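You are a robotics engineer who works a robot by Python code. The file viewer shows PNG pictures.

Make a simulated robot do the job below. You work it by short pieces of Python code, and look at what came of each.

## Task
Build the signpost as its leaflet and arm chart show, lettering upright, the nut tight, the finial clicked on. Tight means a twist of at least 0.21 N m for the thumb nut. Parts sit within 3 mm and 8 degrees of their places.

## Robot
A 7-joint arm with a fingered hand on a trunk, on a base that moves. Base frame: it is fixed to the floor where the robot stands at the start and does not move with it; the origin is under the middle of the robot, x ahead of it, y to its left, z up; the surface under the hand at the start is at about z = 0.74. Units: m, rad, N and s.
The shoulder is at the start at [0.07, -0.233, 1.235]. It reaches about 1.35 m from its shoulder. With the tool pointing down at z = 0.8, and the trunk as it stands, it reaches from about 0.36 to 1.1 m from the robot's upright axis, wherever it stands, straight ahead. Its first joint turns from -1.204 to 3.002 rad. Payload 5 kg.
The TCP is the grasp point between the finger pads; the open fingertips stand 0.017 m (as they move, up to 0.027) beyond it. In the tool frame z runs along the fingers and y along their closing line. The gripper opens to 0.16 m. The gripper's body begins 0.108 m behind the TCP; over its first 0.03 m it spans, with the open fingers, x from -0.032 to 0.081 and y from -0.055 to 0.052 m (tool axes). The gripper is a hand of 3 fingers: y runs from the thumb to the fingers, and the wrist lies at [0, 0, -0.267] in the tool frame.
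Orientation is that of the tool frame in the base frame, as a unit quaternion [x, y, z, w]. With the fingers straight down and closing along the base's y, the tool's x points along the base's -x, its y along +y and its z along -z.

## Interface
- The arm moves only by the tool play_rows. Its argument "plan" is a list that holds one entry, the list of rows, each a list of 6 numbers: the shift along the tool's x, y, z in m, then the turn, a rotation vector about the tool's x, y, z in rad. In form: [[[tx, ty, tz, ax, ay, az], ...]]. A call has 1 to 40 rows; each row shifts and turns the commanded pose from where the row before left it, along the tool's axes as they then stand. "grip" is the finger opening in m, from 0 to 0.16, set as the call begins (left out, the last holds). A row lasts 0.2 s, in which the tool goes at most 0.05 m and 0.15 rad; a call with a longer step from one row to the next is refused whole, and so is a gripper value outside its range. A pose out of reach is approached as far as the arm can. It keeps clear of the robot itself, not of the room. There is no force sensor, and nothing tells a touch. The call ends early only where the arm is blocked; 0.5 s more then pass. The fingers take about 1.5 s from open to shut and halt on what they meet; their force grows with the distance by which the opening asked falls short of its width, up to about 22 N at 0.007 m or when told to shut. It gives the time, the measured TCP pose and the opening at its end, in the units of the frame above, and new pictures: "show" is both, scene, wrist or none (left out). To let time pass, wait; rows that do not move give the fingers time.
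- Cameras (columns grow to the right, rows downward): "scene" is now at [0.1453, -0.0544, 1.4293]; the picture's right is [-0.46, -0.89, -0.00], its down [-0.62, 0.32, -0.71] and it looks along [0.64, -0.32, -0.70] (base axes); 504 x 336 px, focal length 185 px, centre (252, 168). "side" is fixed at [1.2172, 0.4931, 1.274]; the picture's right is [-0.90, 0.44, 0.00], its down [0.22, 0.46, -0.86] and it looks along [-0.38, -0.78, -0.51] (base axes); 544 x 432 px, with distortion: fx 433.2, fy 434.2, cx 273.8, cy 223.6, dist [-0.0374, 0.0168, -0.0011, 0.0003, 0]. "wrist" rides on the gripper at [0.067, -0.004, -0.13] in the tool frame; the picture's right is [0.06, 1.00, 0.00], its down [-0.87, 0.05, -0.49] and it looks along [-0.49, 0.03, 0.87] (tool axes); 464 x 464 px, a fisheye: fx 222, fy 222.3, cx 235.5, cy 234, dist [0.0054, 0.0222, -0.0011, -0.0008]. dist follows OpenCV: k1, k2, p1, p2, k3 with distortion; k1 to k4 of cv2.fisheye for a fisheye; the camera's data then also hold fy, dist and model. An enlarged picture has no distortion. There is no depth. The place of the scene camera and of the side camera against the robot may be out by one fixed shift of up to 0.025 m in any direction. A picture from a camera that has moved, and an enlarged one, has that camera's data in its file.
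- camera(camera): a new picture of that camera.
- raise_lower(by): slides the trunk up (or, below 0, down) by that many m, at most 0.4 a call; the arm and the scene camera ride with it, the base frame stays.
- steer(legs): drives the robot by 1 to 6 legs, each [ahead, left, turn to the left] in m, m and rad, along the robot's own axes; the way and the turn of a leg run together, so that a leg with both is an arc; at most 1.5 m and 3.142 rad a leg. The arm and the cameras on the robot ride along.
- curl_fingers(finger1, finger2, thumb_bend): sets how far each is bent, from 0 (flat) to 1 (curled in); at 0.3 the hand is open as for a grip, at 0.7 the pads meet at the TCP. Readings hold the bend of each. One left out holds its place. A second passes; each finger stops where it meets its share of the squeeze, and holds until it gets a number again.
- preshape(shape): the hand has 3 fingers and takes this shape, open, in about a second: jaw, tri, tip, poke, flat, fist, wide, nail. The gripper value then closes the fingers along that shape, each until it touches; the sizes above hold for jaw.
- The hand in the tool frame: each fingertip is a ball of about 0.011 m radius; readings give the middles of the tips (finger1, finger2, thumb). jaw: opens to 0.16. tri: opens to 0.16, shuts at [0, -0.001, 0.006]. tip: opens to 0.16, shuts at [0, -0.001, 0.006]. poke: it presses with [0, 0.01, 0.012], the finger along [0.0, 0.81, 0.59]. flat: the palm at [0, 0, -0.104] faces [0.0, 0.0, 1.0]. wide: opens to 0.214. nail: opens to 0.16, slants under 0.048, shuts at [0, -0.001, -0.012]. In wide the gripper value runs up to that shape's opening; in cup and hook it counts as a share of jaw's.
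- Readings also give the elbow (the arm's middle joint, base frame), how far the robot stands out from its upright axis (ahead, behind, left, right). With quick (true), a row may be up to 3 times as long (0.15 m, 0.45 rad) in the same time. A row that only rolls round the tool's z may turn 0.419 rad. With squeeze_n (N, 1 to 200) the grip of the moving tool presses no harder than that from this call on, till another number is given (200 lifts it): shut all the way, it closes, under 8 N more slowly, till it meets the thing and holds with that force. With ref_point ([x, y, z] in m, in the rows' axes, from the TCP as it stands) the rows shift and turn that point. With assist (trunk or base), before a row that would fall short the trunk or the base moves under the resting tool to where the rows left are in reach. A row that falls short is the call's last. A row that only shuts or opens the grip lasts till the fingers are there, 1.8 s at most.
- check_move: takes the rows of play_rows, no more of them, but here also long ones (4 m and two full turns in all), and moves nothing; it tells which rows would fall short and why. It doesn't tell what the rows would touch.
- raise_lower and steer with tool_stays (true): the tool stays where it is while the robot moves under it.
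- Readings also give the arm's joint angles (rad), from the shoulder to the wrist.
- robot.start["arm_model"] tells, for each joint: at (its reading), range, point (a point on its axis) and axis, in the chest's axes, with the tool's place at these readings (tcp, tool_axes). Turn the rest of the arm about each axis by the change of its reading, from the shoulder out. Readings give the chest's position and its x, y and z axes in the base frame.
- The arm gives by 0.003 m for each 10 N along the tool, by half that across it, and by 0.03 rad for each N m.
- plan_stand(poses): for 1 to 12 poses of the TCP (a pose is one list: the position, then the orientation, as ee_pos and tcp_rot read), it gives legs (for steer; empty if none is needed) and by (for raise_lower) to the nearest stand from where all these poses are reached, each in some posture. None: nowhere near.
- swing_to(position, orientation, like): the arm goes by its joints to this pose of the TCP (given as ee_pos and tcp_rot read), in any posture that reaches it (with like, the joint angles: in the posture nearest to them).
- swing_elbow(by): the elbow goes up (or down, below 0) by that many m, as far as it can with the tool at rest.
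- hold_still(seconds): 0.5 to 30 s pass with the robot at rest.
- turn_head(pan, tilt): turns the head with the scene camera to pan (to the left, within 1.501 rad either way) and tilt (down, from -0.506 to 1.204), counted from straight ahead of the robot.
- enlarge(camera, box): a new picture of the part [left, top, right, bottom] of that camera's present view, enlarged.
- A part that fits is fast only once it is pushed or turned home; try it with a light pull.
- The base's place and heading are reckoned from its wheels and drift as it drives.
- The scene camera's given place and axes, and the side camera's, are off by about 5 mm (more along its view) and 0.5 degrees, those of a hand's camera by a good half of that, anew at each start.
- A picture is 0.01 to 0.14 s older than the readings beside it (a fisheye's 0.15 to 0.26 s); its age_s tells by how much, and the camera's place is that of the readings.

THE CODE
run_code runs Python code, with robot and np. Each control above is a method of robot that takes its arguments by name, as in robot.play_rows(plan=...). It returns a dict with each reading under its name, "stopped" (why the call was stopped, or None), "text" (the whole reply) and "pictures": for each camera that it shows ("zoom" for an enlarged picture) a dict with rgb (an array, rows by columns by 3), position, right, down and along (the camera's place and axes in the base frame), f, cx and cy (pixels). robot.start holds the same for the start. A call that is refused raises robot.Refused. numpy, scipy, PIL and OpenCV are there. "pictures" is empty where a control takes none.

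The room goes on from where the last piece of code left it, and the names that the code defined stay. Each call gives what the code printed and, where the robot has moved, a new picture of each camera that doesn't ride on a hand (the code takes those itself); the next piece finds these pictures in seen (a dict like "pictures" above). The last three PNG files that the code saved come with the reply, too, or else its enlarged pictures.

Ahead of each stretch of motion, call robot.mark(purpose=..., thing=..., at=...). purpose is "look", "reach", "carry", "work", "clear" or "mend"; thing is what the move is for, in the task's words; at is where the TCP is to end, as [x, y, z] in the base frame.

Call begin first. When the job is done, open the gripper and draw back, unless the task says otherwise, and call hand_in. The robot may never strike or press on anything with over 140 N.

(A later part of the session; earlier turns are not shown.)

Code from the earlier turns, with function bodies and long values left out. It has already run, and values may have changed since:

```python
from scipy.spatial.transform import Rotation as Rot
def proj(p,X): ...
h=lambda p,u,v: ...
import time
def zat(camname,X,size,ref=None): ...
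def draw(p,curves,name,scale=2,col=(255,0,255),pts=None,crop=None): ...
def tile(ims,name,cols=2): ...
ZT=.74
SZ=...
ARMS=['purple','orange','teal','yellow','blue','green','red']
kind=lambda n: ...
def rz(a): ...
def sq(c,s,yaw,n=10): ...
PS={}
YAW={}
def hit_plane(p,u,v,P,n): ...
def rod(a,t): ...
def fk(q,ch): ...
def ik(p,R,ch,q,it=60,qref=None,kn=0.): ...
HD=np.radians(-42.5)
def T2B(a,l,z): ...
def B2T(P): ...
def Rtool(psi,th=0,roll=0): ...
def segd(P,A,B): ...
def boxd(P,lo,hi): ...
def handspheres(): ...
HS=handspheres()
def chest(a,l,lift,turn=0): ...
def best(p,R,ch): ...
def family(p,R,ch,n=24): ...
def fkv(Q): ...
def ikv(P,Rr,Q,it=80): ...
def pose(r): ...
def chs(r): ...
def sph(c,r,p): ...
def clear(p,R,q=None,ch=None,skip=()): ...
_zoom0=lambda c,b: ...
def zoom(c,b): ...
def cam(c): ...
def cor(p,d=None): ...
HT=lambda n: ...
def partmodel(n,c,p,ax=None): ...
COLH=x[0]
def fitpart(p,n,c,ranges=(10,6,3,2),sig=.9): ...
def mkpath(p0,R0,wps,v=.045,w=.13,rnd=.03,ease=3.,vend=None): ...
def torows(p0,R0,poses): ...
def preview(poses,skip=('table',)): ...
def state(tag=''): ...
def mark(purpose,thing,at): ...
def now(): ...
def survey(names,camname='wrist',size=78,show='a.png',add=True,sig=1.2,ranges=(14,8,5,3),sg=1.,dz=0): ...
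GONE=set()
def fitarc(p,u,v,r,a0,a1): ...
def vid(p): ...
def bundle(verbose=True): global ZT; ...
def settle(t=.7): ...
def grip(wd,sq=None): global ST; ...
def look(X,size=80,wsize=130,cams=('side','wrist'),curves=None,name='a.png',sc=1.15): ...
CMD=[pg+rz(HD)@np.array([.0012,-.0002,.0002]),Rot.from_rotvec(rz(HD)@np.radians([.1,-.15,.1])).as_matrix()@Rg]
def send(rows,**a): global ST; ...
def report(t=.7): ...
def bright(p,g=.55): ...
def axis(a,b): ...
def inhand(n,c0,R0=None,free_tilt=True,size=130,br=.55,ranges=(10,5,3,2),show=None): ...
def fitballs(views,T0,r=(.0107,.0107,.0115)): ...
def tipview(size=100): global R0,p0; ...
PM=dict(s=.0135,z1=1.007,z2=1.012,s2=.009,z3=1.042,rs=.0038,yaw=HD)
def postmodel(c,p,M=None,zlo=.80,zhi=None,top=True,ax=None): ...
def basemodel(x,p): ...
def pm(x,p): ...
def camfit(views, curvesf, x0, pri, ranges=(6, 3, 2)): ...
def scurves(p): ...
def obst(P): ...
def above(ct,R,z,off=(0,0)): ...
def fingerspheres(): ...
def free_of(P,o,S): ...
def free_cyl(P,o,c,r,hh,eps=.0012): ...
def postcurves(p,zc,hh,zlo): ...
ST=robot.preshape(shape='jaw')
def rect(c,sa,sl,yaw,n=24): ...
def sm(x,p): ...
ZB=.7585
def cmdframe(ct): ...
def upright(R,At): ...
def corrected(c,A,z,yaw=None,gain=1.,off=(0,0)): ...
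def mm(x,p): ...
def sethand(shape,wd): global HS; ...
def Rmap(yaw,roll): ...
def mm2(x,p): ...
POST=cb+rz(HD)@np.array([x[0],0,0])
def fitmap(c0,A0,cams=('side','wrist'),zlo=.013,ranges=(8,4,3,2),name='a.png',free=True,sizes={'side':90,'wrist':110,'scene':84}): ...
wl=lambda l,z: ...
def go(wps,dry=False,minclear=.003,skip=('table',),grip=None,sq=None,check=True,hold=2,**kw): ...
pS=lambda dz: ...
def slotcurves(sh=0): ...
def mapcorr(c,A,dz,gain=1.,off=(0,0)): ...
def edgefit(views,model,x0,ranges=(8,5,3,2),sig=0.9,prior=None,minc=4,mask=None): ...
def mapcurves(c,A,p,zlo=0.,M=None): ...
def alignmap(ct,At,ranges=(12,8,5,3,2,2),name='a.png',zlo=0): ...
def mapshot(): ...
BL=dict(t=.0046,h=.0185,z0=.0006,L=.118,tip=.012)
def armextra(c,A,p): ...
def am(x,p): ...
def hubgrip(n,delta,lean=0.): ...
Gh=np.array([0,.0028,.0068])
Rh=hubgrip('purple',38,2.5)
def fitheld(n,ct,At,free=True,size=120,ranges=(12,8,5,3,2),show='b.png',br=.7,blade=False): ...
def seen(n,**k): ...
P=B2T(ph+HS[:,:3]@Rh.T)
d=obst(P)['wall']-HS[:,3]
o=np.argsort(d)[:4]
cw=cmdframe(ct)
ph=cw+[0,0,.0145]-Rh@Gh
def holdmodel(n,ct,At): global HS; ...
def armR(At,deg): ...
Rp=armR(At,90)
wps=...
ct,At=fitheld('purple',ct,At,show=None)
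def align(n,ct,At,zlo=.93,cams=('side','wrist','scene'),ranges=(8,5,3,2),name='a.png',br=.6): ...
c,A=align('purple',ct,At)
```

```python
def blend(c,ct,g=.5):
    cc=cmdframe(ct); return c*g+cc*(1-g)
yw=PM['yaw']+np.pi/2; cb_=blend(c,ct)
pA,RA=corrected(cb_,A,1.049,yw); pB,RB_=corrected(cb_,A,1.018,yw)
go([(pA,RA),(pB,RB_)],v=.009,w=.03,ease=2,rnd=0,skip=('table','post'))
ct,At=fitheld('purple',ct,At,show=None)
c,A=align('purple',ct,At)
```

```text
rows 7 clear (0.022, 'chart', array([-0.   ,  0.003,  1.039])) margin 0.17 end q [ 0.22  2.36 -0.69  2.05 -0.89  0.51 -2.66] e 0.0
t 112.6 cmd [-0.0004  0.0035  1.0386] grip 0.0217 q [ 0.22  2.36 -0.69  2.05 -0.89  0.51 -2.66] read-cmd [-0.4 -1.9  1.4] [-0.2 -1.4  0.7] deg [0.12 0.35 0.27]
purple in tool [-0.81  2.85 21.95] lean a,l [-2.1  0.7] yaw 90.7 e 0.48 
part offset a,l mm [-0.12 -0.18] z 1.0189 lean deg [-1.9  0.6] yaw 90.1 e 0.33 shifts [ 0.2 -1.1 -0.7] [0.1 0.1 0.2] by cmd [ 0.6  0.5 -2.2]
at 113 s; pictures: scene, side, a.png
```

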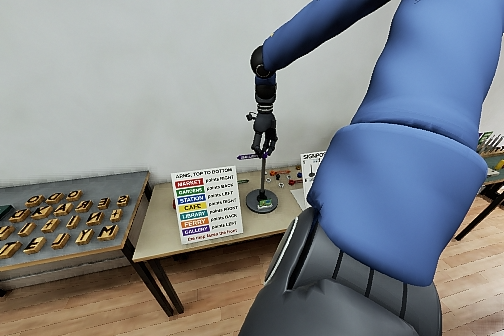

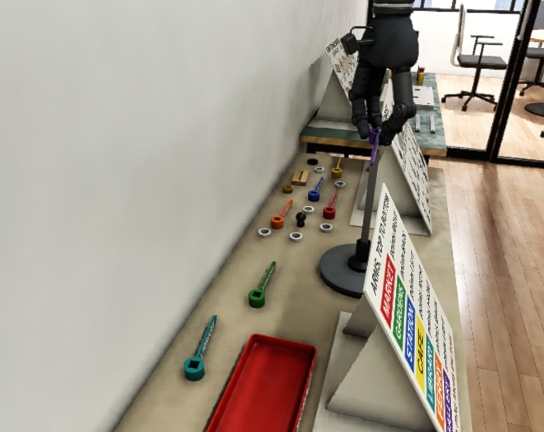

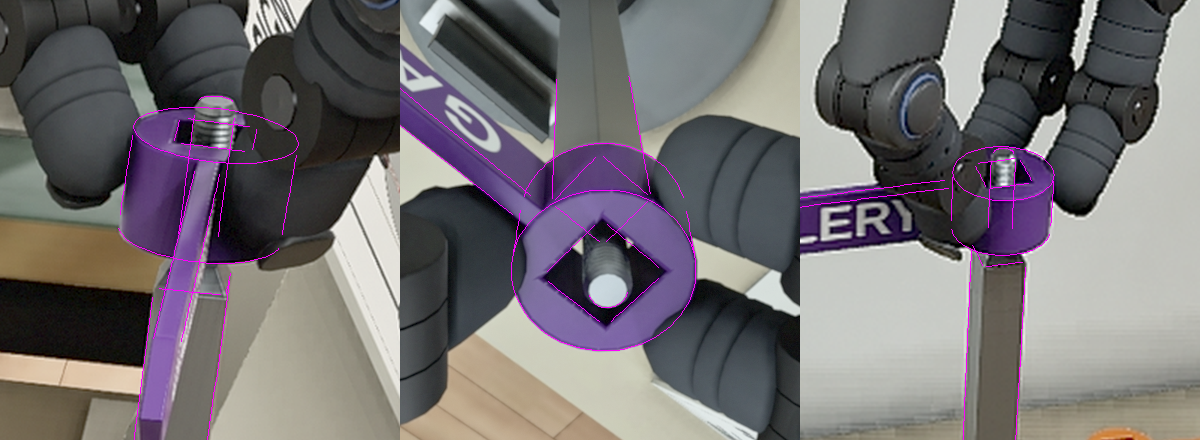

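```python
pA,RA=corrected(c,A,1.014,yw,gain=.6); pB=pA.copy(); pB[2]=.951
go([(pA,RA),(pB,RA)],v=.01,w=.02,ease=2.5,rnd=0,skip=('table','post'))
ct,At=fitheld('purple',ct,At,show=None); print(ST['fingertips'])
V=look(T2B(0,0,.97),size=130,wsize=170,cams=('side','wrist','scene'),sc=1)
```

```text
rows 12 clear (0.012, 'chart', array([0.   , 0.004, 0.957])) margin 0.21 end q [ 0.17  2.25 -0.74  2.05 -0.84  0.4  -2.64] e 0.0
t 115.5 cmd [0.0001 0.0036 0.951 ] grip 0.0218 q [ 0.17  2.25 -0.74  2.05 -0.84  0.4  -2.65] read-cmd [-1.  -2.5  1.5] [-0.3 -1.5  1.6] deg [-0.02  0.57  0.29]
purple in tool [-1.06  3.04 23.49] lean a,l [-2.7  0.2] yaw 90.4 e 0.6 
[[0.0154, 0.0186, 0.0058], [-0.0149, 0.0195, 0.0058], [-0.001, -0.0222, 0.0039]]
at 116 s; pictures: scene, side, a.png
```

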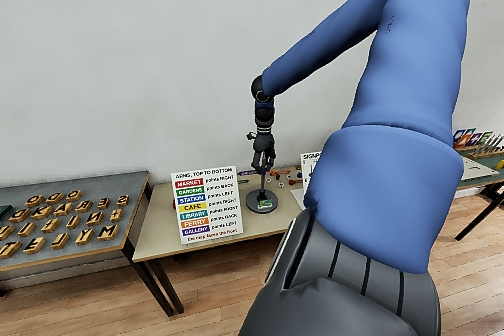

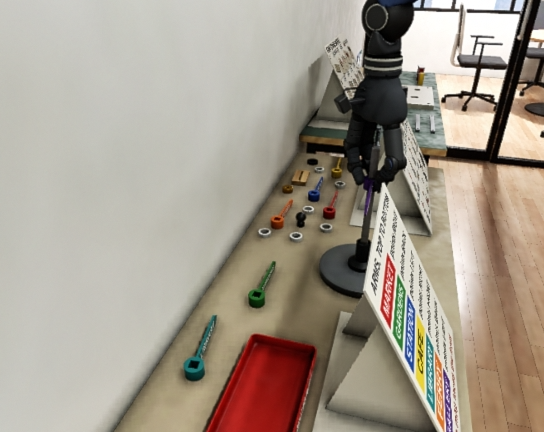

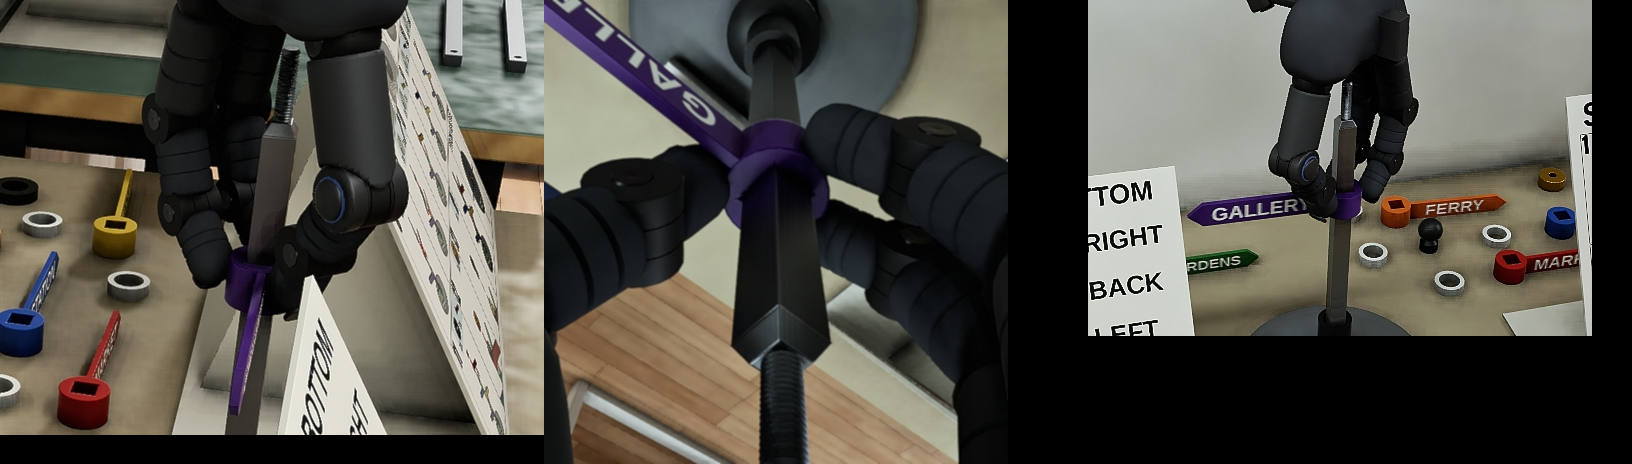

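```python
mark('clear','GALLERY arm (step 5)',CMD[0])
grip(.042); sethand('jaw',.042); time.sleep(1)
STK=ZB+COLH+.0396
def seat(n,z,deg=0,cams=('side','scene'),name='a.png'):
    c0=T2B(0,0,z); A0=rz(PM['yaw']+np.radians(deg))
    return look(c0+[0,0,.02],size=120,cams=cams,curves=lambda p:partmodel(n,c0,p,A0)+(armextra(c0,A0,p)[4:] if n in ARMS else []),sc=1.3,name=name)
V=seat('purple',STK,90)
```

```text
t 116.9 grip 0.0425 bend [0.59, 0.59, 0.59] tips [[14.5, 32.0, 7.4], [-13.8, 32.9, 6.2], [0.7, -32.1, 4.1]] tcp [-0.0013  0.0013  0.9525] None
at 117 s; pictures: scene, side, a.png
```

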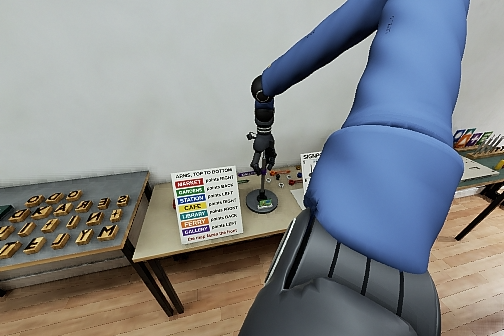

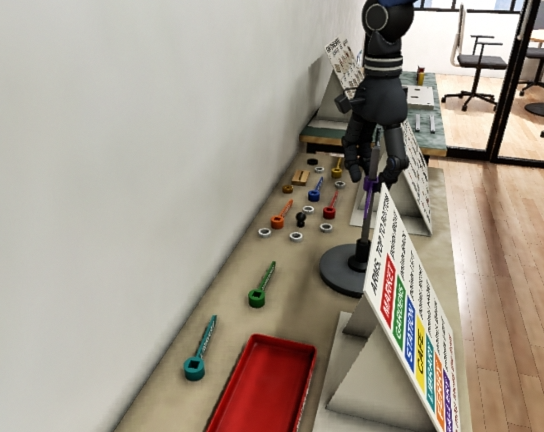

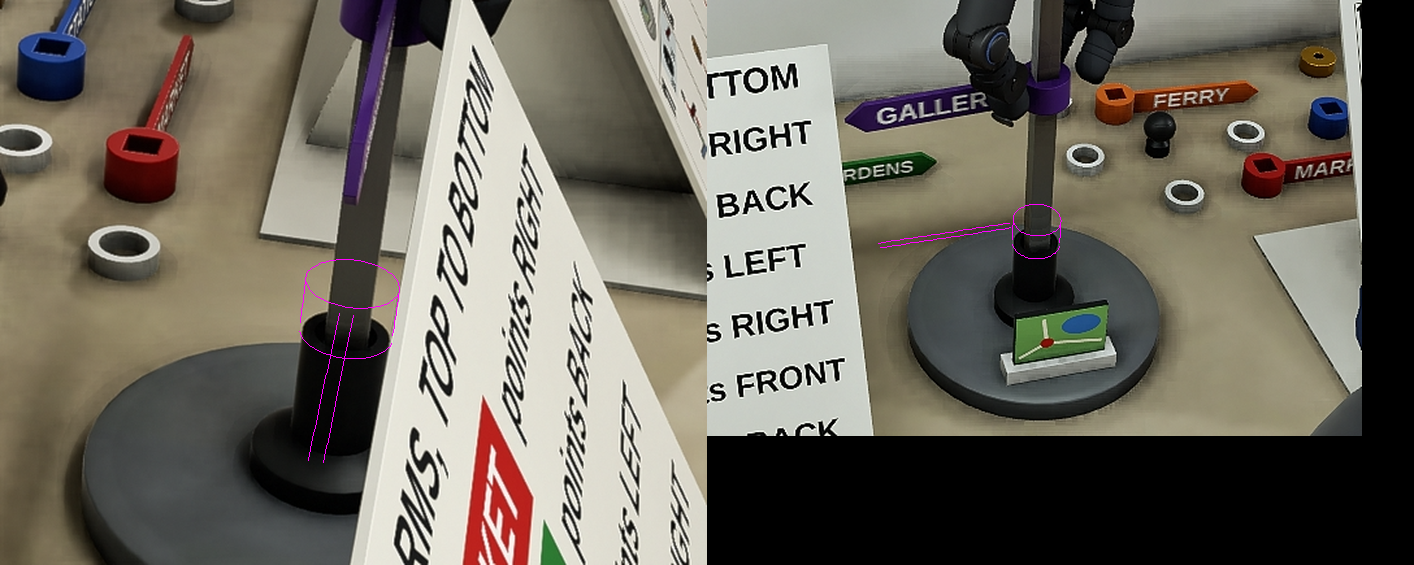

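```python
def fitworld(n,c0,A0,cams=('side','scene'),name='a.png',ranges=(10,6,3,2),fixxy=True,size=100,hand=True):
    FS=fingerspheres(); r,hh,_=SZ[kind(n)]; isarm=n in ARMS
    V=[bright(cor(zat(cn,c0+[0,0,hh/2]+(A0[:,0]*.03 if isarm else 0),{'side':size,'scene':84,'wrist':130}[cn],cor(cam(cn)))),.7) for cn in cams]
    ps=lambda x:(c0+x[:3],Rot.from_rotvec(x[3:6]).as_matrix()@A0)
    def m(x,p):
        c,A=ps(x); return partmodel(n,c,p,A)+(armextra(c,A,p)[4:] if isarm else [])
    mask=lambda P,p,x:(free_of(P,p['position'],FS) if hand else True)&free_cyl(P,p['position'],POST+[0,0,.76],.008,.25)
    x,e,E=edgefit(V,m,np.zeros(6),ranges=ranges,prior=lambda x:np.r_[x[:2]/(.0005 if fixxy else .005),x[2]/.01,x[3:5]/.03,x[5]/(.03 if isarm else 1e-4)],mask=mask)
    tile([draw(p,m(x,p),None,1.3) for p in V],name,len(V)); c,A=ps(x)
    print(n,'at',B2T(c),'lean',np.degrees(A[:,2]@rz(HD))[:2].round(1),'yaw',round(np.degrees(np.arctan2(A[1,0],A[0,0])-PM['yaw']),1),'e',round(e,2)); return c,A
c,A=fitworld('purple',T2B(0,0,.929),rz(yw)); cP,AP=c,A
Rt_=Rtool(-90,29); Gt=np.array([0,.0022,.0062]); pt_=T2B(0,0,c[2]+.0098)-Rt_@Gt; sethand('jaw',.042)
cen=lambda R,z:T2B(0,0,z)-R@np.array([0,.002,.006])
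R1=Rtool(0,3); R2=Rtool(-45,16)
wps=[(cen(CMD[1],.972),CMD[1]),(cen(R1,.975),R1),(cen(R2,.977),R2),(cen(Rt_,.975),Rt_),(pt_,Rt_)]
go(wps,dry=True,rnd=.008,v=.015,w=.14)
for z in (.9,.86,.824): print(clear(cen(Rt_,z),Rt_,skip=('table',)))
```

```text
purple at [-0.0004  0.0003  0.9301] lean [-0.6  1. ] yaw 90.5 e 0.46
rows 24 clear (0.008, 'post', array([-0.   ,  0.003,  0.954])) margin 0.29 end q [ 0.88  2.15 -1.25  1.97 -0.76  0.55 -0.62] e 0.0
(0.013, 'post')
(0.013, 'post')
(0.013, 'post')
at 117 s; pictures: scene, side, a.png
```

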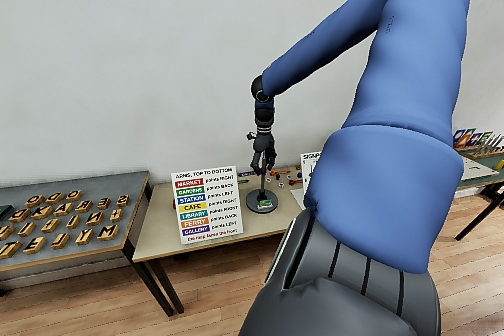

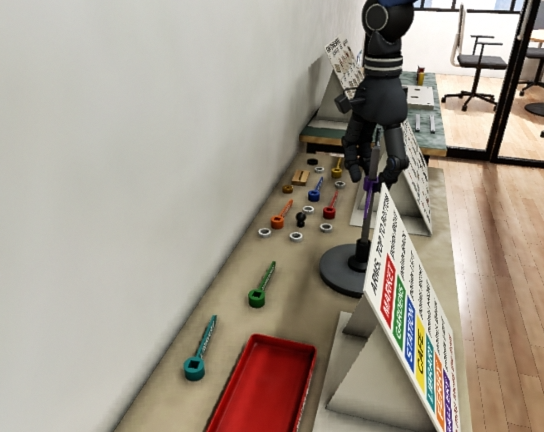

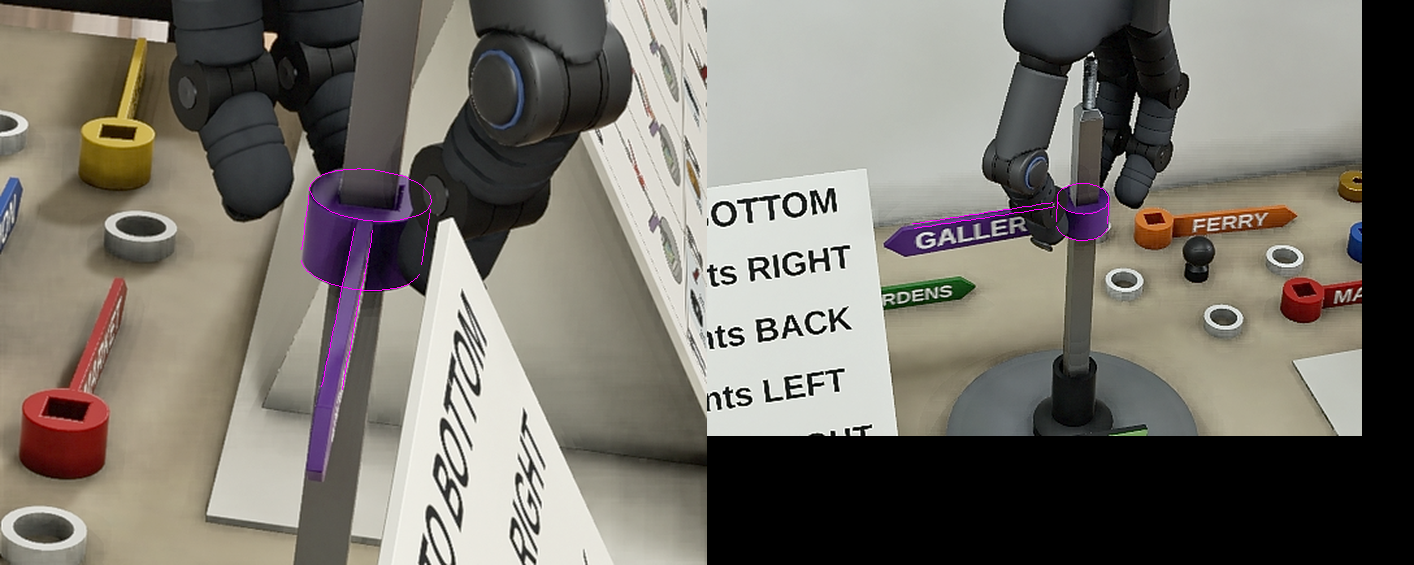

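```python
mark('reach','GALLERY arm (step 5), new grip to pass beside the post',pt_)
go(wps,rnd=.008,v=.015,w=.14)
p0,Rt=now(); ct,At=fitheld('purple',Rt.T@(cP-p0),Rt.T@AP,free=False,ranges=(16,10,6,3,2)); print('want',CMD[1].T@(T2B(0,0,cP[2])-CMD[0])*1000)
V=look(T2B(0,0,.96),size=130,wsize=170,cams=('side','scene'),sc=1.1)
```

```text
rows 24 clear (0.008, 'post', array([-0.   ,  0.003,  0.954])) margin 0.29 end q [ 0.88  2.15 -1.25  1.97 -0.76  0.55 -0.62] e 0.0
t 122.8 cmd [ 0.0022 -0.003   0.9453] grip 0.042 q [ 0.88  2.15 -1.25  1.97 -0.76  0.55 -0.62] read-cmd [ 1.2 -1.   0.8] [ 0.1 -0.8  0.1] deg [0.21 0.09 0.22]
purple in tool [ 3.58  2.53 17.5 ] lean a,l [-0.5  1. ] yaw 87.9 e 0.53 
want [ 4.7511  2.2    14.7713]
at 123 s; pictures: scene, side, b.png, a.png
```

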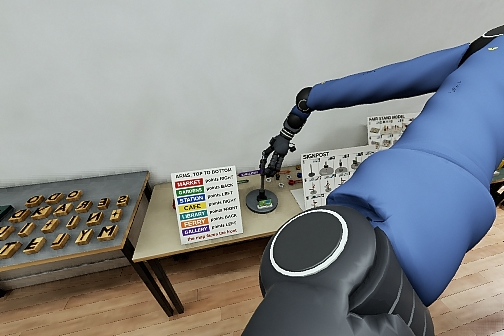

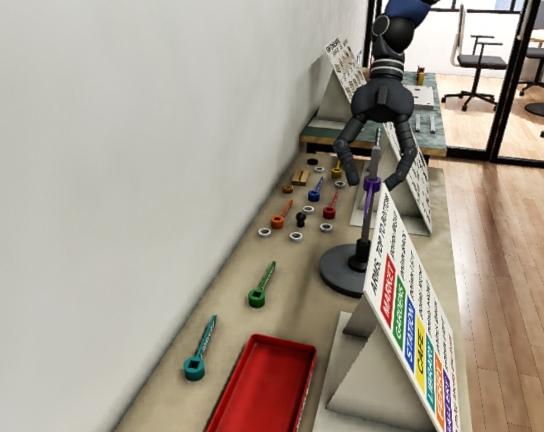

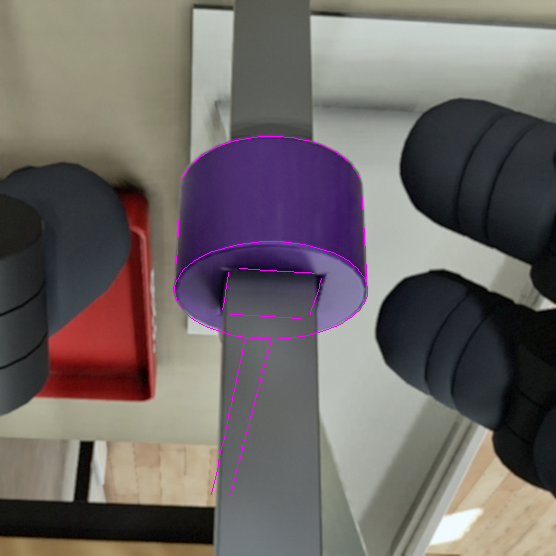

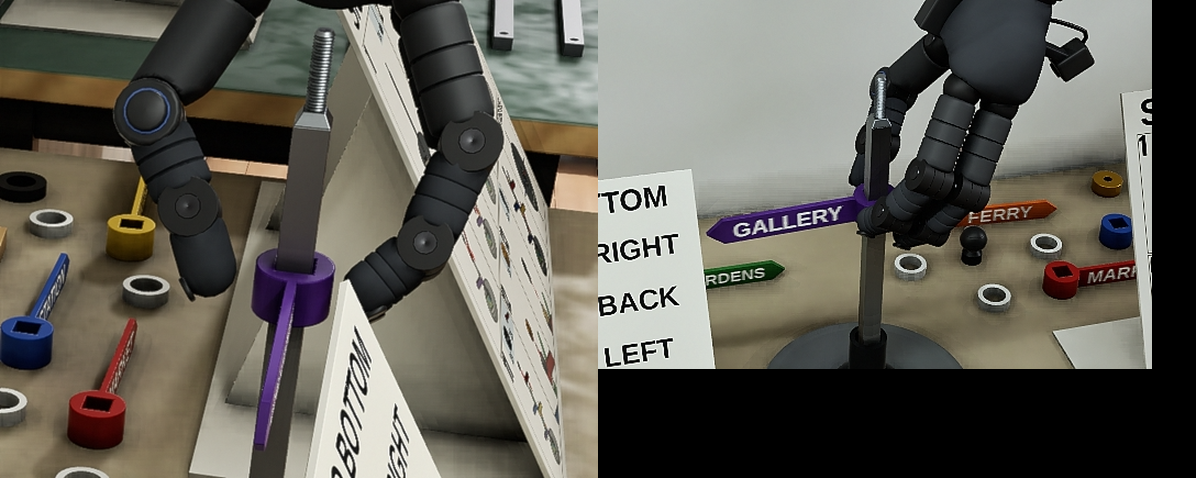

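```python
d=rz(HD)@np.array([-.0004,.0012,-.0008])
send([[float(x) for x in np.r_[CMD[1].T@d,0,0,0]],[0.]*6,[0.]*6,[0.]*6],grip=0.,squeeze_n=8); report(); print(ST['fingertips']); sethand('jaw',.024)
ct,At=fitheld('purple',ct,At,show=None)
mark('carry','GALLERY arm (step 5)',CMD[0]-[0,0,cP[2]-STK])
go([(CMD[0]-[0,0,.04],CMD[1])],v=.012,ease=2,skip=('table','post'),hold=1)
ct,At=fitheld('purple',ct,At,show=None); print(ST['fingertips'])
c,A=fitworld('purple',T2B(0,0,.89),rz(yw))
```

```text
t 124.1 cmd [ 0.0018 -0.0018  0.9445] grip 0.022 q [ 0.88  2.15 -1.25  1.97 -0.76  0.55 -0.62] read-cmd [-0.2 -1.5  0.7] [ 1.9 -2.   1.6] deg [0.27 0.2  0.22]
[[0.0145, 0.021, 0.0074], [-0.0152, 0.0223, 0.0076], [0.0001, -0.0255, 0.0043]]
purple in tool [ 9.96  2.15 12.57] lean a,l [1.1 7.6] yaw 87.9 e 0.64 
rows 6 clear (0.032, 'leaf', array([ 0.002, -0.002,  0.912])) margin 0.41 end q [ 0.89  2.12 -1.33  1.97 -0.7   0.5  -0.63] e 0.0
t 125.7 cmd [ 0.0018 -0.0018  0.9045] grip 0.0215 q [ 0.88  2.12 -1.32  1.96 -0.7   0.51 -0.63] read-cmd [ 0.8 -0.1  0.7] [ 1.3 -0.7 -0.6] deg [0.23 0.12 0.27]
purple in tool [ 6.44  1.37 18.71] lean a,l [-1.5  2.2] yaw 85.2 e 0.57 
[[0.0145, 0.021, 0.0074], [-0.0149, 0.0214, 0.0061], [0.0005, -0.0236, 0.0052]]
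purple at [0.0001 0.0007 0.8867] lean [-0.   0.5] yaw 90.6 e 0.43
at 126 s; pictures: scene, side, a.png
```

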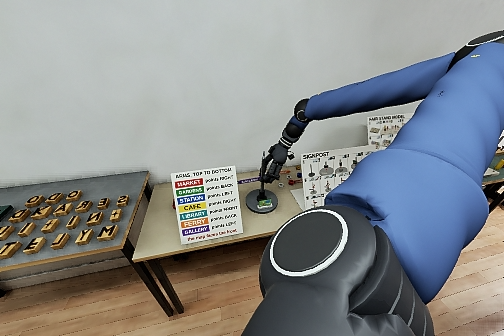

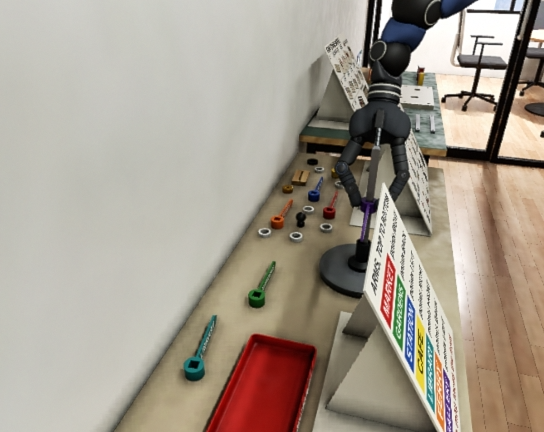

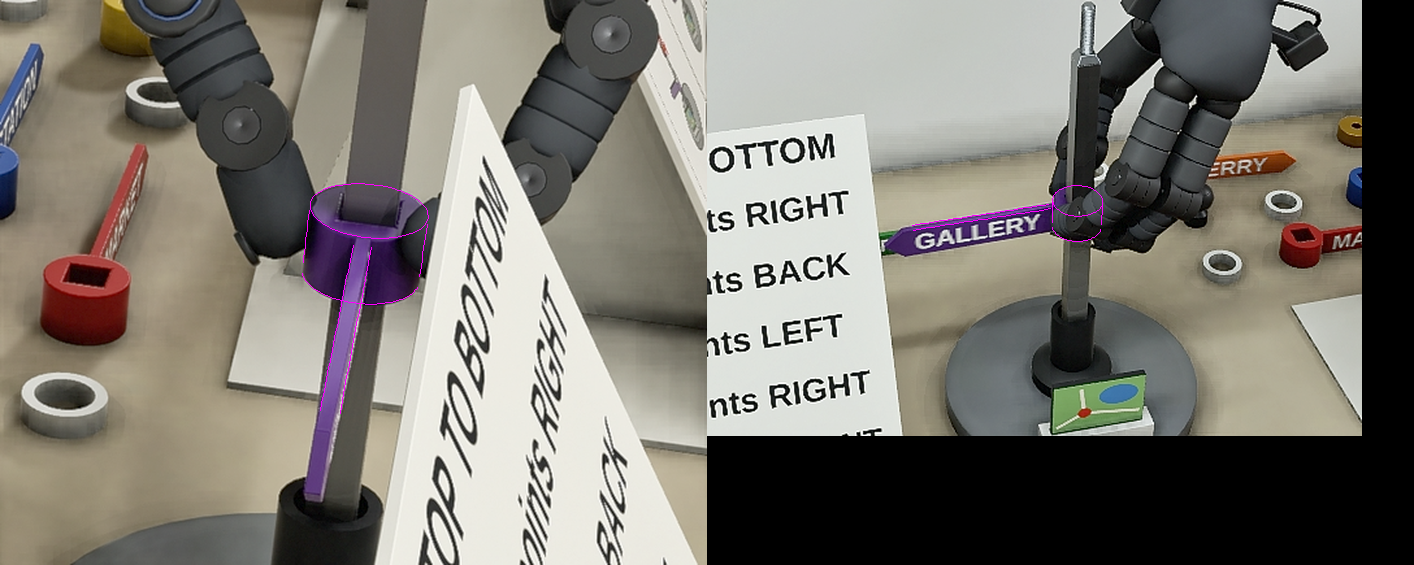

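```python
go([(CMD[0]-[0,0,c[2]-STK+.001],CMD[1])],v=.016,ease=3,skip=('table','post'),hold=1)
mark('clear','GALLERY arm (step 5)',CMD[0])
grip(.038); sethand('jaw',.038)
c,A=fitworld('purple',T2B(0,0,STK),rz(yw))
```

```text
rows 8 clear (0.03, 'leaf', array([ 0.002, -0.002,  0.831])) margin 0.45 end q [ 0.89  2.06 -1.46  1.94 -0.61  0.44 -0.66] e 0.0
t 127.6 cmd [ 0.0018 -0.0018  0.8309] grip 0.0212 q [ 0.89  2.05 -1.46  1.93 -0.61  0.45 -0.66] read-cmd [-0.3 -1.2  3.1] [ 0.8 -1.4  0.7] deg [0.32 0.18 0.25]
t 128.8 grip 0.0368 bend [0.6, 0.61, 0.61] tips [[14.6, 29.2, 6.9], [-14.3, 28.9, 6.1], [-0.4, -31.3, 5.7]] tcp [ 0.0014 -0.0031  0.8333] None
purple at [0.0001 0.0004 0.8151] lean [-0.2  1.3] yaw 90.1 e 0.47
at 129 s; pictures: scene, side, a.png
```

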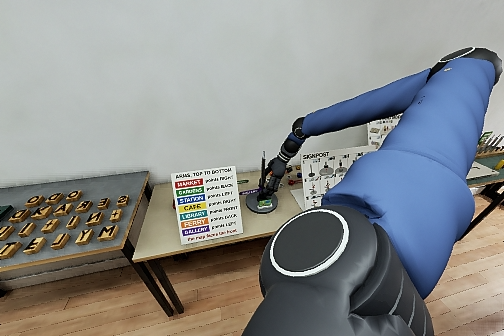

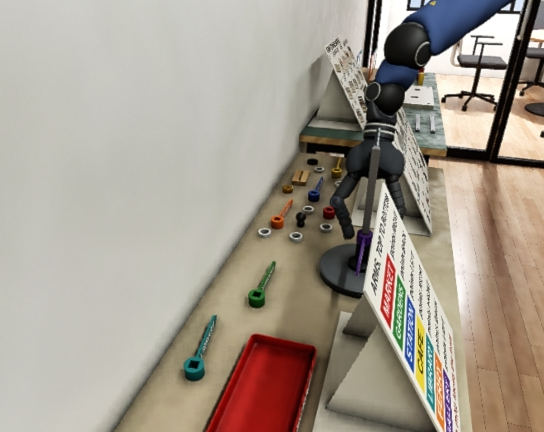

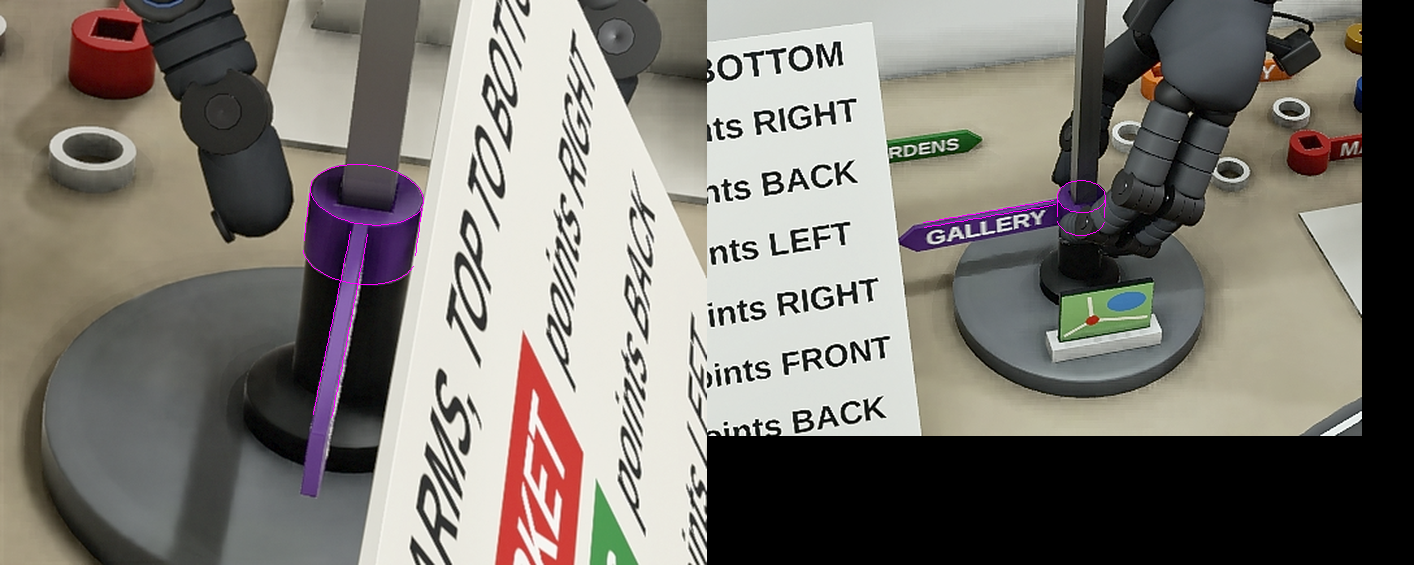

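```python
STK=.8151+.0197; PLACED=[('purple',.8151,90)]
def partspheres(excl=()):
    S=[]
    for n,c in PS.items():
        if n in GONE or n in excl: continue
        c=B2T(c); r,hh,_=SZ[kind(n)]
        if n=='finial': S+=[(c[0],c[1],ZT+.024,.0125),(c[0],c[1],ZT+.008,.0105)]; continue
        for t in np.linspace(0,2*np.pi,13)[:-1]:
            for z in ([hh-.0045] if hh<.013 else [.005,hh-.0045]): S.append((c[0]+(r-.004)*np.cos(t),c[1]+(r-.004)*np.sin(t),ZT+z,.005))
        if n in ARMS:
            y=YAW[n]-HD
            for x in np.arange(.018,.118,.005):
                for z in ((.004,.010,.016) if x<.108 else (.01,)): S.append((c[0]+x*np.cos(y),c[1]+x*np.sin(y),ZT+z,.003))
    for a in np.linspace(.2,.232,5):
        for l in np.linspace(-.438,-.367,9): S.append((a,l,ZT+.008,.0065))
    for t in np.linspace(0,2*np.pi,60): S.append((.077*np.cos(t),.077*np.sin(t),ZT+.009,.009))
    for n,z,deg in PLACED:
        for x in np.arange(0,.118,.008): S.append((x*np.cos(np.radians(deg)),x*np.sin(np.radians(deg)),z+.01,.009 if x>.01 else .016))
    for l in np.linspace(-.026,.026,8): S.append((-.058,l,.803,.007))
    return np.array(S)
def pclear(p,R,S):
    P=B2T(p+HS[:,:3]@R.T); return float((np.linalg.norm(P[:,None]-S[None,:,:3],axis=2)-HS[:,3:4]-S[None,:,3]).min())
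Gr=np.array([0,.0025,0.])
def ringopts(n,wd=.036):
    sethand('nail',wd); S=partspheres((n,)); out=[]
    for psi in range(-270,90,10):
        R=Rtool(psi); p=PS[n]-R@Gr
        out.append((psi,round(min(pclear(p,R,S),min(clear(p+[0,0,z],R,skip=('table',))[0] for z in (0,.06,.12,.18)))*1000)))
    return out
for n in ['r1','r2','r3','r4','r5','r6','cap','nut','finial']: print(n,B2T(PS[n])[:2].round(3),[o for o in ringopts(n,.036 if n!='cap' else .044) if o[1]>1])
```

```text
r1 [ 0.183 -0.478] []
r2 [ 0.105 -0.392] [(-30, 7)]
r3 [ 0.159 -0.218] [(-150, 2)]
r4 [ 0.098 -0.145] [(-210, 8), (-140, 6), (-130, 15), (-120, 6)]
r5 [ 0.232 -0.081] []
r6 [ 0.157 -0.085] [(-260, 2), (-240, 2), (-230, 6), (-220, 6), (-210, 9), (-150, 2), (-100, 2), (-70, 4), (-60, 8), (-50, 10), (-40, 4)]
cap [ 0.215 -0.535] [(-210, 5), (-200, 12), (-190, 4)]
nut [ 0.239 -0.316] []
finial [ 0.161 -0.146] []
at 129 s; pictures: none, as the robot has not moved
```

```python
def leanR(R,deg): return Rot.from_rotvec(rz(HD)@[0,-np.radians(deg),0]).as_matrix()@R
def ringopts(n,wd=.036,lean=0):
    sethand('nail',wd); S=partspheres((n,)); out=[]
    for psi in range(-270,90,5):
        R=leanR(Rtool(psi),lean); p=PS[n]-R@Gr+[0,0,.0003*lean]
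        out.append((psi,round(min(pclear(p,R,S),min(clear(p+[0,0,z],R,skip=('table',))[0] for z in (0,.06,.12,.18)))*1000)))
    return out
def bladegrip(n,d,lean=0):
    A=rz(YAW[n]); R=A@np.diag([1.,-1,-1])@Rot.from_euler('x',np.radians(lean)).as_matrix()
    return PS[n]+A@[d,0,.0140]-R@np.array([0,0,.0068])+[0,0,.0135*np.sin(np.radians(lean))],R
G0=set(GONE)
for n in ['r4','orange','r6','teal','r5','yellow','r2','blue','r3','green','r1','red','cap','nut','finial']:
    if n in ARMS:
        S=partspheres((n,)); sethand('jaw',.014)
        print(n,'blade',[(d,ln,round(pclear(*bladegrip(n,d,ln),S)*1000),round(clear(*bladegrip(n,d,ln),skip=('table',))[0]*1000)) for d in (.06,.07) for ln in (0,4)])
        sethand('jaw',.036); o=[]
        for dl in (-90,-60,-38,38,60,90):
            R=hubgrip(n,dl,0); p=PS[n]+[0,0,.0145]-R@Gh; o.append((dl,round(pclear(p,R,S)*1000),round(clear(p,R,skip=('table',))[0]*1000)))
        print('    hub',o)
    else:
        for ln in (0,3,5):
            o=[k for k in ringopts(n,{'cap':.044,'finial':.03}.get(n,.036),ln) if k[1]>0]
            if o: print(n,'lean',ln,sorted(o,key=lambda k:-k[1])[:7]); 
            if o and max(k[1] for k in o)>3: break
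        if not o: print(n,'NONE')
    GONE.add(n)
GONE.clear(); GONE.update(G0)
```

```text
r4 lean 0 [(-130, 15), (-135, 11), (-125, 11), (-210, 8), (-140, 6), (-120, 6), (-215, 5)]
orange blade [(0.06, 0, 6, 0), (0.06, 4, 4, 4), (0.07, 0, 10, 1), (0.07, 4, 10, 5)]
    hub [(-90, 2, -6), (-60, -5, -6), (-38, -1, 3), (38, 3, 8), (60, 9, -1), (90, -9, -12)]
r6 lean 0 [(-130, 21), (-125, 21), (-135, 17), (-120, 16), (-55, 15), (-220, 14), (-215, 14)]
teal blade [(0.06, 0, 79, -12), (0.06, 4, 79, -8), (0.07, 0, 70, -13), (0.07, 4, 69, -9)]
    hub [(-90, 151, -7), (-60, 129, -3), (-38, 113, 9), (38, 142, 3), (60, 153, -8), (90, 136, -13)]
r5 lean 0 [(-195, 2)]
r5 lean 3 [(-190, 7), (-195, 5), (-185, 5), (-180, 4), (-175, 3), (-170, 3), (-165, 2)]
yellow blade [(0.06, 0, 28, 25), (0.06, 4, 29, 21), (0.07, 0, 35, 26), (0.07, 4, 36, 21)]
    hub [(-90, 7, 13), (-60, 10, 23), (-38, 18, 24), (38, 12, 28), (60, 6, 19), (90, 9, 19)]
r2 lean 0 [(-20, 14), (25, 13), (30, 13), (-25, 12), (-15, 10), (35, 10), (20, 9)]
blue blade [(0.06, 0, 12, 53), (0.06, 4, 13, 50), (0.07, 0, 8, 54), (0.07, 4, 9, 50)]
    hub [(-90, 10, 46), (-60, 14, 51), (-38, 18, 60), (38, 12, 63), (60, 8, 53), (90, 9, 44)]
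r3 lean 0 [(30, 14), (35, 14), (40, 11), (25, 10), (-220, 6), (-25, 6), (20, 6)]
green blade [(0.06, 0, 63, 36), (0.06, 4, 61, 40), (0.07, 0, 59, 36), (0.07, 4, 57, 40)]
    hub [(-90, 95, 35), (-60, 89, 35), (-38, 89, 45), (38, 120, 46), (60, 108, 36), (90, 92, 27)]
r1 lean 0 [(-110, 14), (-105, 14), (-100, 12), (-95, 12), (-80, 12), (-90, 11), (-85, 11)]
red blade [(0.06, 0, 87, -1), (0.06, 4, 93, -6), (0.07, 0, 84, -2), (0.07, 4, 90, -6)]
    hub [(-90, 28, -10), (-60, 17, -2), (-38, 20, 5), (38, 47, 8), (60, 59, -2), (90, 43, -3)]
cap lean 0 [(-195, 21), (-190, 19), (-185, 18), (-180, 17), (-175, 16), (-200, 15), (-170, 15)]
nut lean 5 [(-160, 1)]
finial lean 0 [(-200, 66), (-205, 64), (-195, 62), (-150, 61), (-145, 61), (-210, 59), (-140, 59)]
at 129 s; pictures: none, as the robot has not moved
```

```python
def preshape(s):
    global ST
    ST=robot.preshape(shape=s); sethand(s,.16)
def ringpose(n,psi,lean=0):
    R=leanR(Rtool(psi),lean); return PS[n]-R@Gr,R
pr,Rr=ringpose('r4',-130); sethand('jaw',.038)
mark('reach','spacer ring (step 5)',pr)
go([(CMD[0]+[0,0,.10],CMD[1]),(T2B(.0,-.05,.99),Rtool(-92,22)),(T2B(.125,-.115,1.0),Rr)],rnd=.025,hold=0)
preshape('nail'); print(clear(CMD[0],CMD[1],skip=('table',))); sethand('nail',.036)
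go([(pr+rz(HD)@[.01,.01,.13],Rr),(pr+[0,0,.035],Rr)],grip=.036,v=.035,ease=3.5,sq=200)
ct,At=seen('r4'); print(B2T(cmdframe(ct)),B2T(PS['r4']),ST['fingertips'])
```

```text
rows 13 clear (0.01, 'post', array([ 0.001, -0.019,  0.952])) margin 0.19 end q [ 0.44  2.05 -0.76  1.63 -1.27  0.41 -0.16] e 0.0
t 131.9 cmd [ 0.125 -0.115  1.   ] grip 0.0368 q [ 0.39  2.08 -0.77  1.64 -1.21  0.45 -0.15] read-cmd [ 0.8 -1.9 -0.2] [ 1.  -2.3 -1.1] deg [0.08 0.39 0.38]
(0.041, 'post')
rows 11 clear (0.02, 'leaf', array([ 0.101, -0.146,  0.778])) margin 0.26 end q [ 0.46  1.92 -1.13  1.66 -0.91  0.25 -0.09] e 0.0
t 135.6 cmd [ 0.1003 -0.1464  0.7747] grip 0.0362 q [ 0.44  1.92 -1.12  1.66 -0.9   0.26 -0.09] read-cmd [-0.9 -0.9 -0.9] [-1.  -0.2 -0.2] deg [0.06 0.4  0.36]
Traceback (most recent call last):
  File "code92", line 12, in <module>
    ct,At=seen('r4'); print(B2T(cmdframe(ct)),B2T(PS['r4']),ST['fingertips'])
          ~~~~^^^^^^
TypeError: 'dict' object is not callable
at 136 s; pictures: scene, side
```

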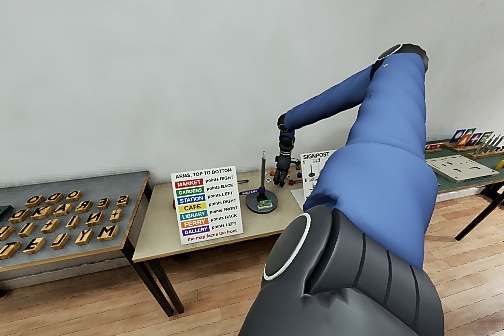

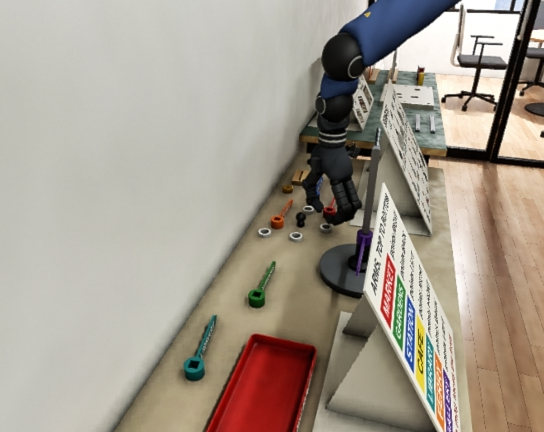

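```python
def locate(n,**k):
    p0,Rt=now(); return fitheld(n,Rt.T@(PS[n]-p0),Rt.T@rz(YAW.get(n,0)),free=False,**k)
ct,At=locate('r4',show=None); print(B2T(cmdframe(ct)),B2T(PS['r4']),ST['fingertips'])
Gr=np.array([0,.0028,-.0007]); cw=cmdframe(ct); pr=cw-Rr@Gr
go([(pr+[0,0,.014],Rr),(pr,Rr)],v=.012,ease=2.5,rnd=.004,hold=1)
ct,At=fitheld('r4',Gr,At,free=False,show=None); print(ST['fingertips'])
grip(0,sq=5); GONE.add('r4'); sethand('nail',.022)
mark('carry','spacer ring (step 5)',T2B(0,0,.951))
go([(CMD[0]+[0,0,.024],CMD[1])],v=.008,ease=1.5,hold=1); print(ST['fingertips'])
ct,At=fitheld('r4',ct,At,ranges=(18,12,8,5,3,2))
V=look(cmdframe(ct),size=90,cams=('side',))
```

```text
r4 in tool [-1.02  1.55 33.35] lean a,l [-0. -0.] yaw  e 0.26 
[ 0.0998 -0.1446  0.7414] [ 0.0984 -0.1448  0.7397] [[0.0145, 0.0277, -0.011], [-0.0154, 0.0288, -0.0124], [-0.0001, -0.0314, -0.0128]]
rows 6 clear (0.017, 'leaf', array([ 0.102, -0.146,  0.742])) margin 0.57 end q [ 0.43  1.88 -1.15  1.63 -0.86  0.24 -0.09] e 0.0
t 137.2 cmd [ 0.1019 -0.1464  0.7407] grip 0.0362 q [ 0.43  1.88 -1.15  1.63 -0.86  0.24 -0.09] read-cmd [-0.5  1.  -0. ] [-1.4 -0.3  0.4] deg [0.11 0.34 0.37]
r4 in tool [0.6  2.3  0.98] lean a,l [-0.1 -0.1] yaw  e 0.23 
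[[0.0145, 0.0277, -0.011], [-0.0154, 0.0288, -0.0124], [0.0001, -0.0305, -0.0129]]
t 138.8 grip 0.0167 bend [0.71, 0.71, 0.55] tips [[15.5, 17.7, -11.2], [-15.3, 17.9, -10.9], [0.4, -23.3, -13.4]] tcp [ 0.1004 -0.1478  0.7419] None
rows 5 clear (0.017, 'leaf', array([ 0.102, -0.146,  0.744])) margin 0.58 end q [ 0.43  1.91 -1.12  1.65 -0.88  0.25 -0.09] e 0.0
t 140.1 cmd [ 0.1019 -0.1464  0.7647] grip 0.0162 q [ 0.43  1.91 -1.13  1.64 -0.88  0.26 -0.09] read-cmd [-0.9 -2.8 -0.9] [ 0.3 -2.6 -0.7] deg [0.18 0.31 0.44]
[[0.0155, 0.0177, -0.0112], [-0.0153, 0.0179, -0.0109], [0.0004, -0.0233, -0.0134]]
r4 in tool [-0.07  0.51  1.49] lean a,l [-0.6  0.6] yaw  e 0.19
at 140 s; pictures: scene, side, b.png, a.png
```

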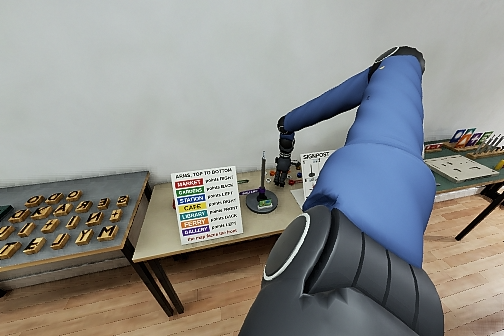

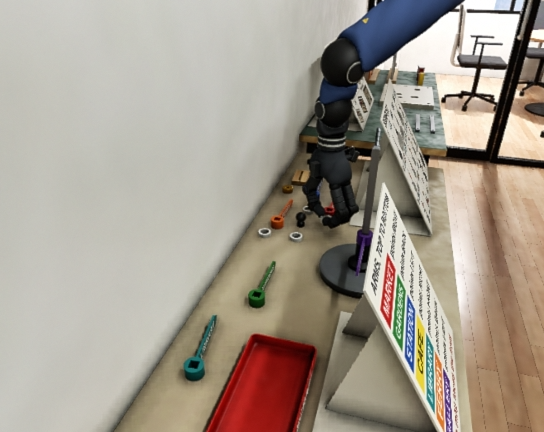

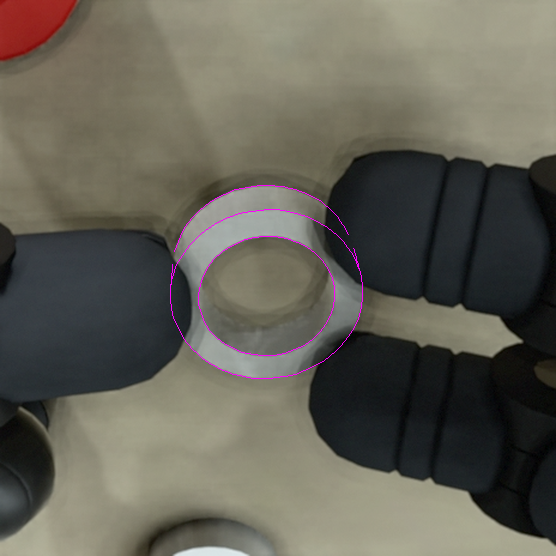

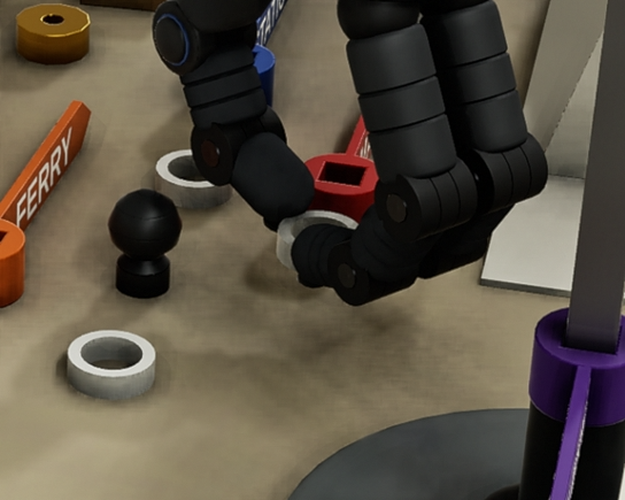

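```python
def tostud(n,ct,At,psi,via=None):
    R=upright(Rtool(psi),At); c=B2T(CMD[0]); zb=1.019
    wps=(via or [(T2B(c[0],c[1],.95),CMD[1])])+[(T2B(c[0]*.45,c[1]*.45,1.08),R),(above(ct,R,1.075),R),(above(ct,R,1.05),R),(above(ct,R,zb),R)]
    go(wps,rnd=.025,ease=4,minclear=.0005)
    ct,At=fitheld(n,ct,At,show=None); c,A=align(n,ct,At); return ct,At,c,A
ct,At,c,A=tostud('r4',ct,At,-100)
```

```text
rows 15 clear (0.004, 'post', array([ 0.001, -0.   ,  1.025])) margin 0.29 end q [ 0.39  2.2  -0.67  2.03 -1.13  0.44 -0.3 ] e 0.0
t 143.6 cmd [ 0.0005 -0.0002  1.0205] grip 0.0161 q [ 0.4   2.19 -0.68  2.02 -1.14  0.44 -0.32] read-cmd [ 0.6 -2.6  1.3] [ 1.5 -3.2  1.6] deg [0.02 0.25 0.14]
r4 in tool [-0.21  0.31  1.82] lean a,l [0.4 0.1] yaw  e 0.23 
part offset a,l mm [ 0.83 -1.34] z 1.0192 lean deg [ 0.6 -0. ] yaw 71.9 e 0.24 shifts [-0.  -1.1  0.7] [0.1 0.  0.1] by cmd [ 0.2  0.1 -0.5]
at 144 s; pictures: scene, side, a.png
```

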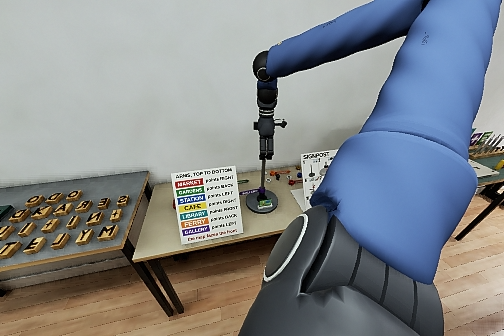

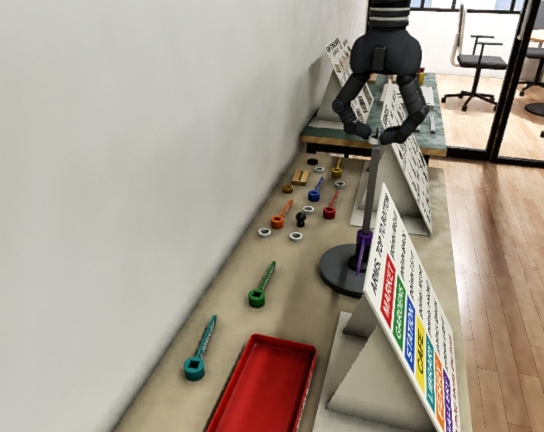

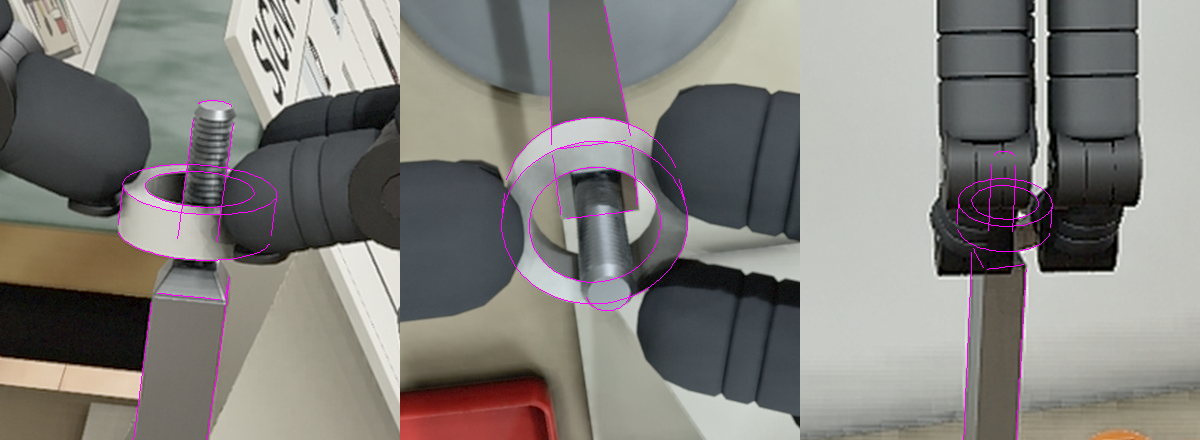

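```python
def slidedown(c,A,ztcp=.951,g=.8,yaw=None,gl=.6):
    pA,RA=corrected(c,A,1.0155,yaw,gain=gl,off=B2T(c)[:2]*(1-g)); pB=pA.copy(); pB[2]=ztcp
    go([(pA,RA),(pB,RA)],v=.012,w=.02,ease=2.5,rnd=0,skip=('table','post'),hold=0)
slidedown(c,A)
ct2,At2=fitheld('r4',ct,At,show='b.png')
print(B2T(cmdframe(ct2)),ST['grip_width'])
if abs(ct2[2]-ct[2])<.004:
    mark('clear','spacer ring (step 5)',CMD[0]); preshape('jaw'); time.sleep(1)
    c,A=fitworld('r4',T2B(0,0,STK),np.eye(3),size=90)
```

```text
rows 9 clear (0.094, 'chart', array([-0.   ,  0.001,  0.967])) margin 0.33 end q [ 0.39  2.12 -0.76  2.04 -1.08  0.32 -0.28] e 0.0
t 145.7 cmd [-0.0001  0.0009  0.951 ] grip 0.0158 q [ 0.39  2.12 -0.76  2.04 -1.07  0.33 -0.29] read-cmd [ 0.3 -2.2  1.5] [ 0.6 -1.8  0.5] deg [0.17 0.29 0.18]
r4 in tool [-0.14  0.14  1.98] lean a,l [-0.1  0.9] yaw  e 0.22 
[-0.0003  0.0011  0.949 ] 0.0158
r4 at [-0.0004  0.0002  0.8347] lean [0.3 2.4] yaw 42.1 e 0.32
at 147 s; pictures: scene, side, b.png, a.png
```

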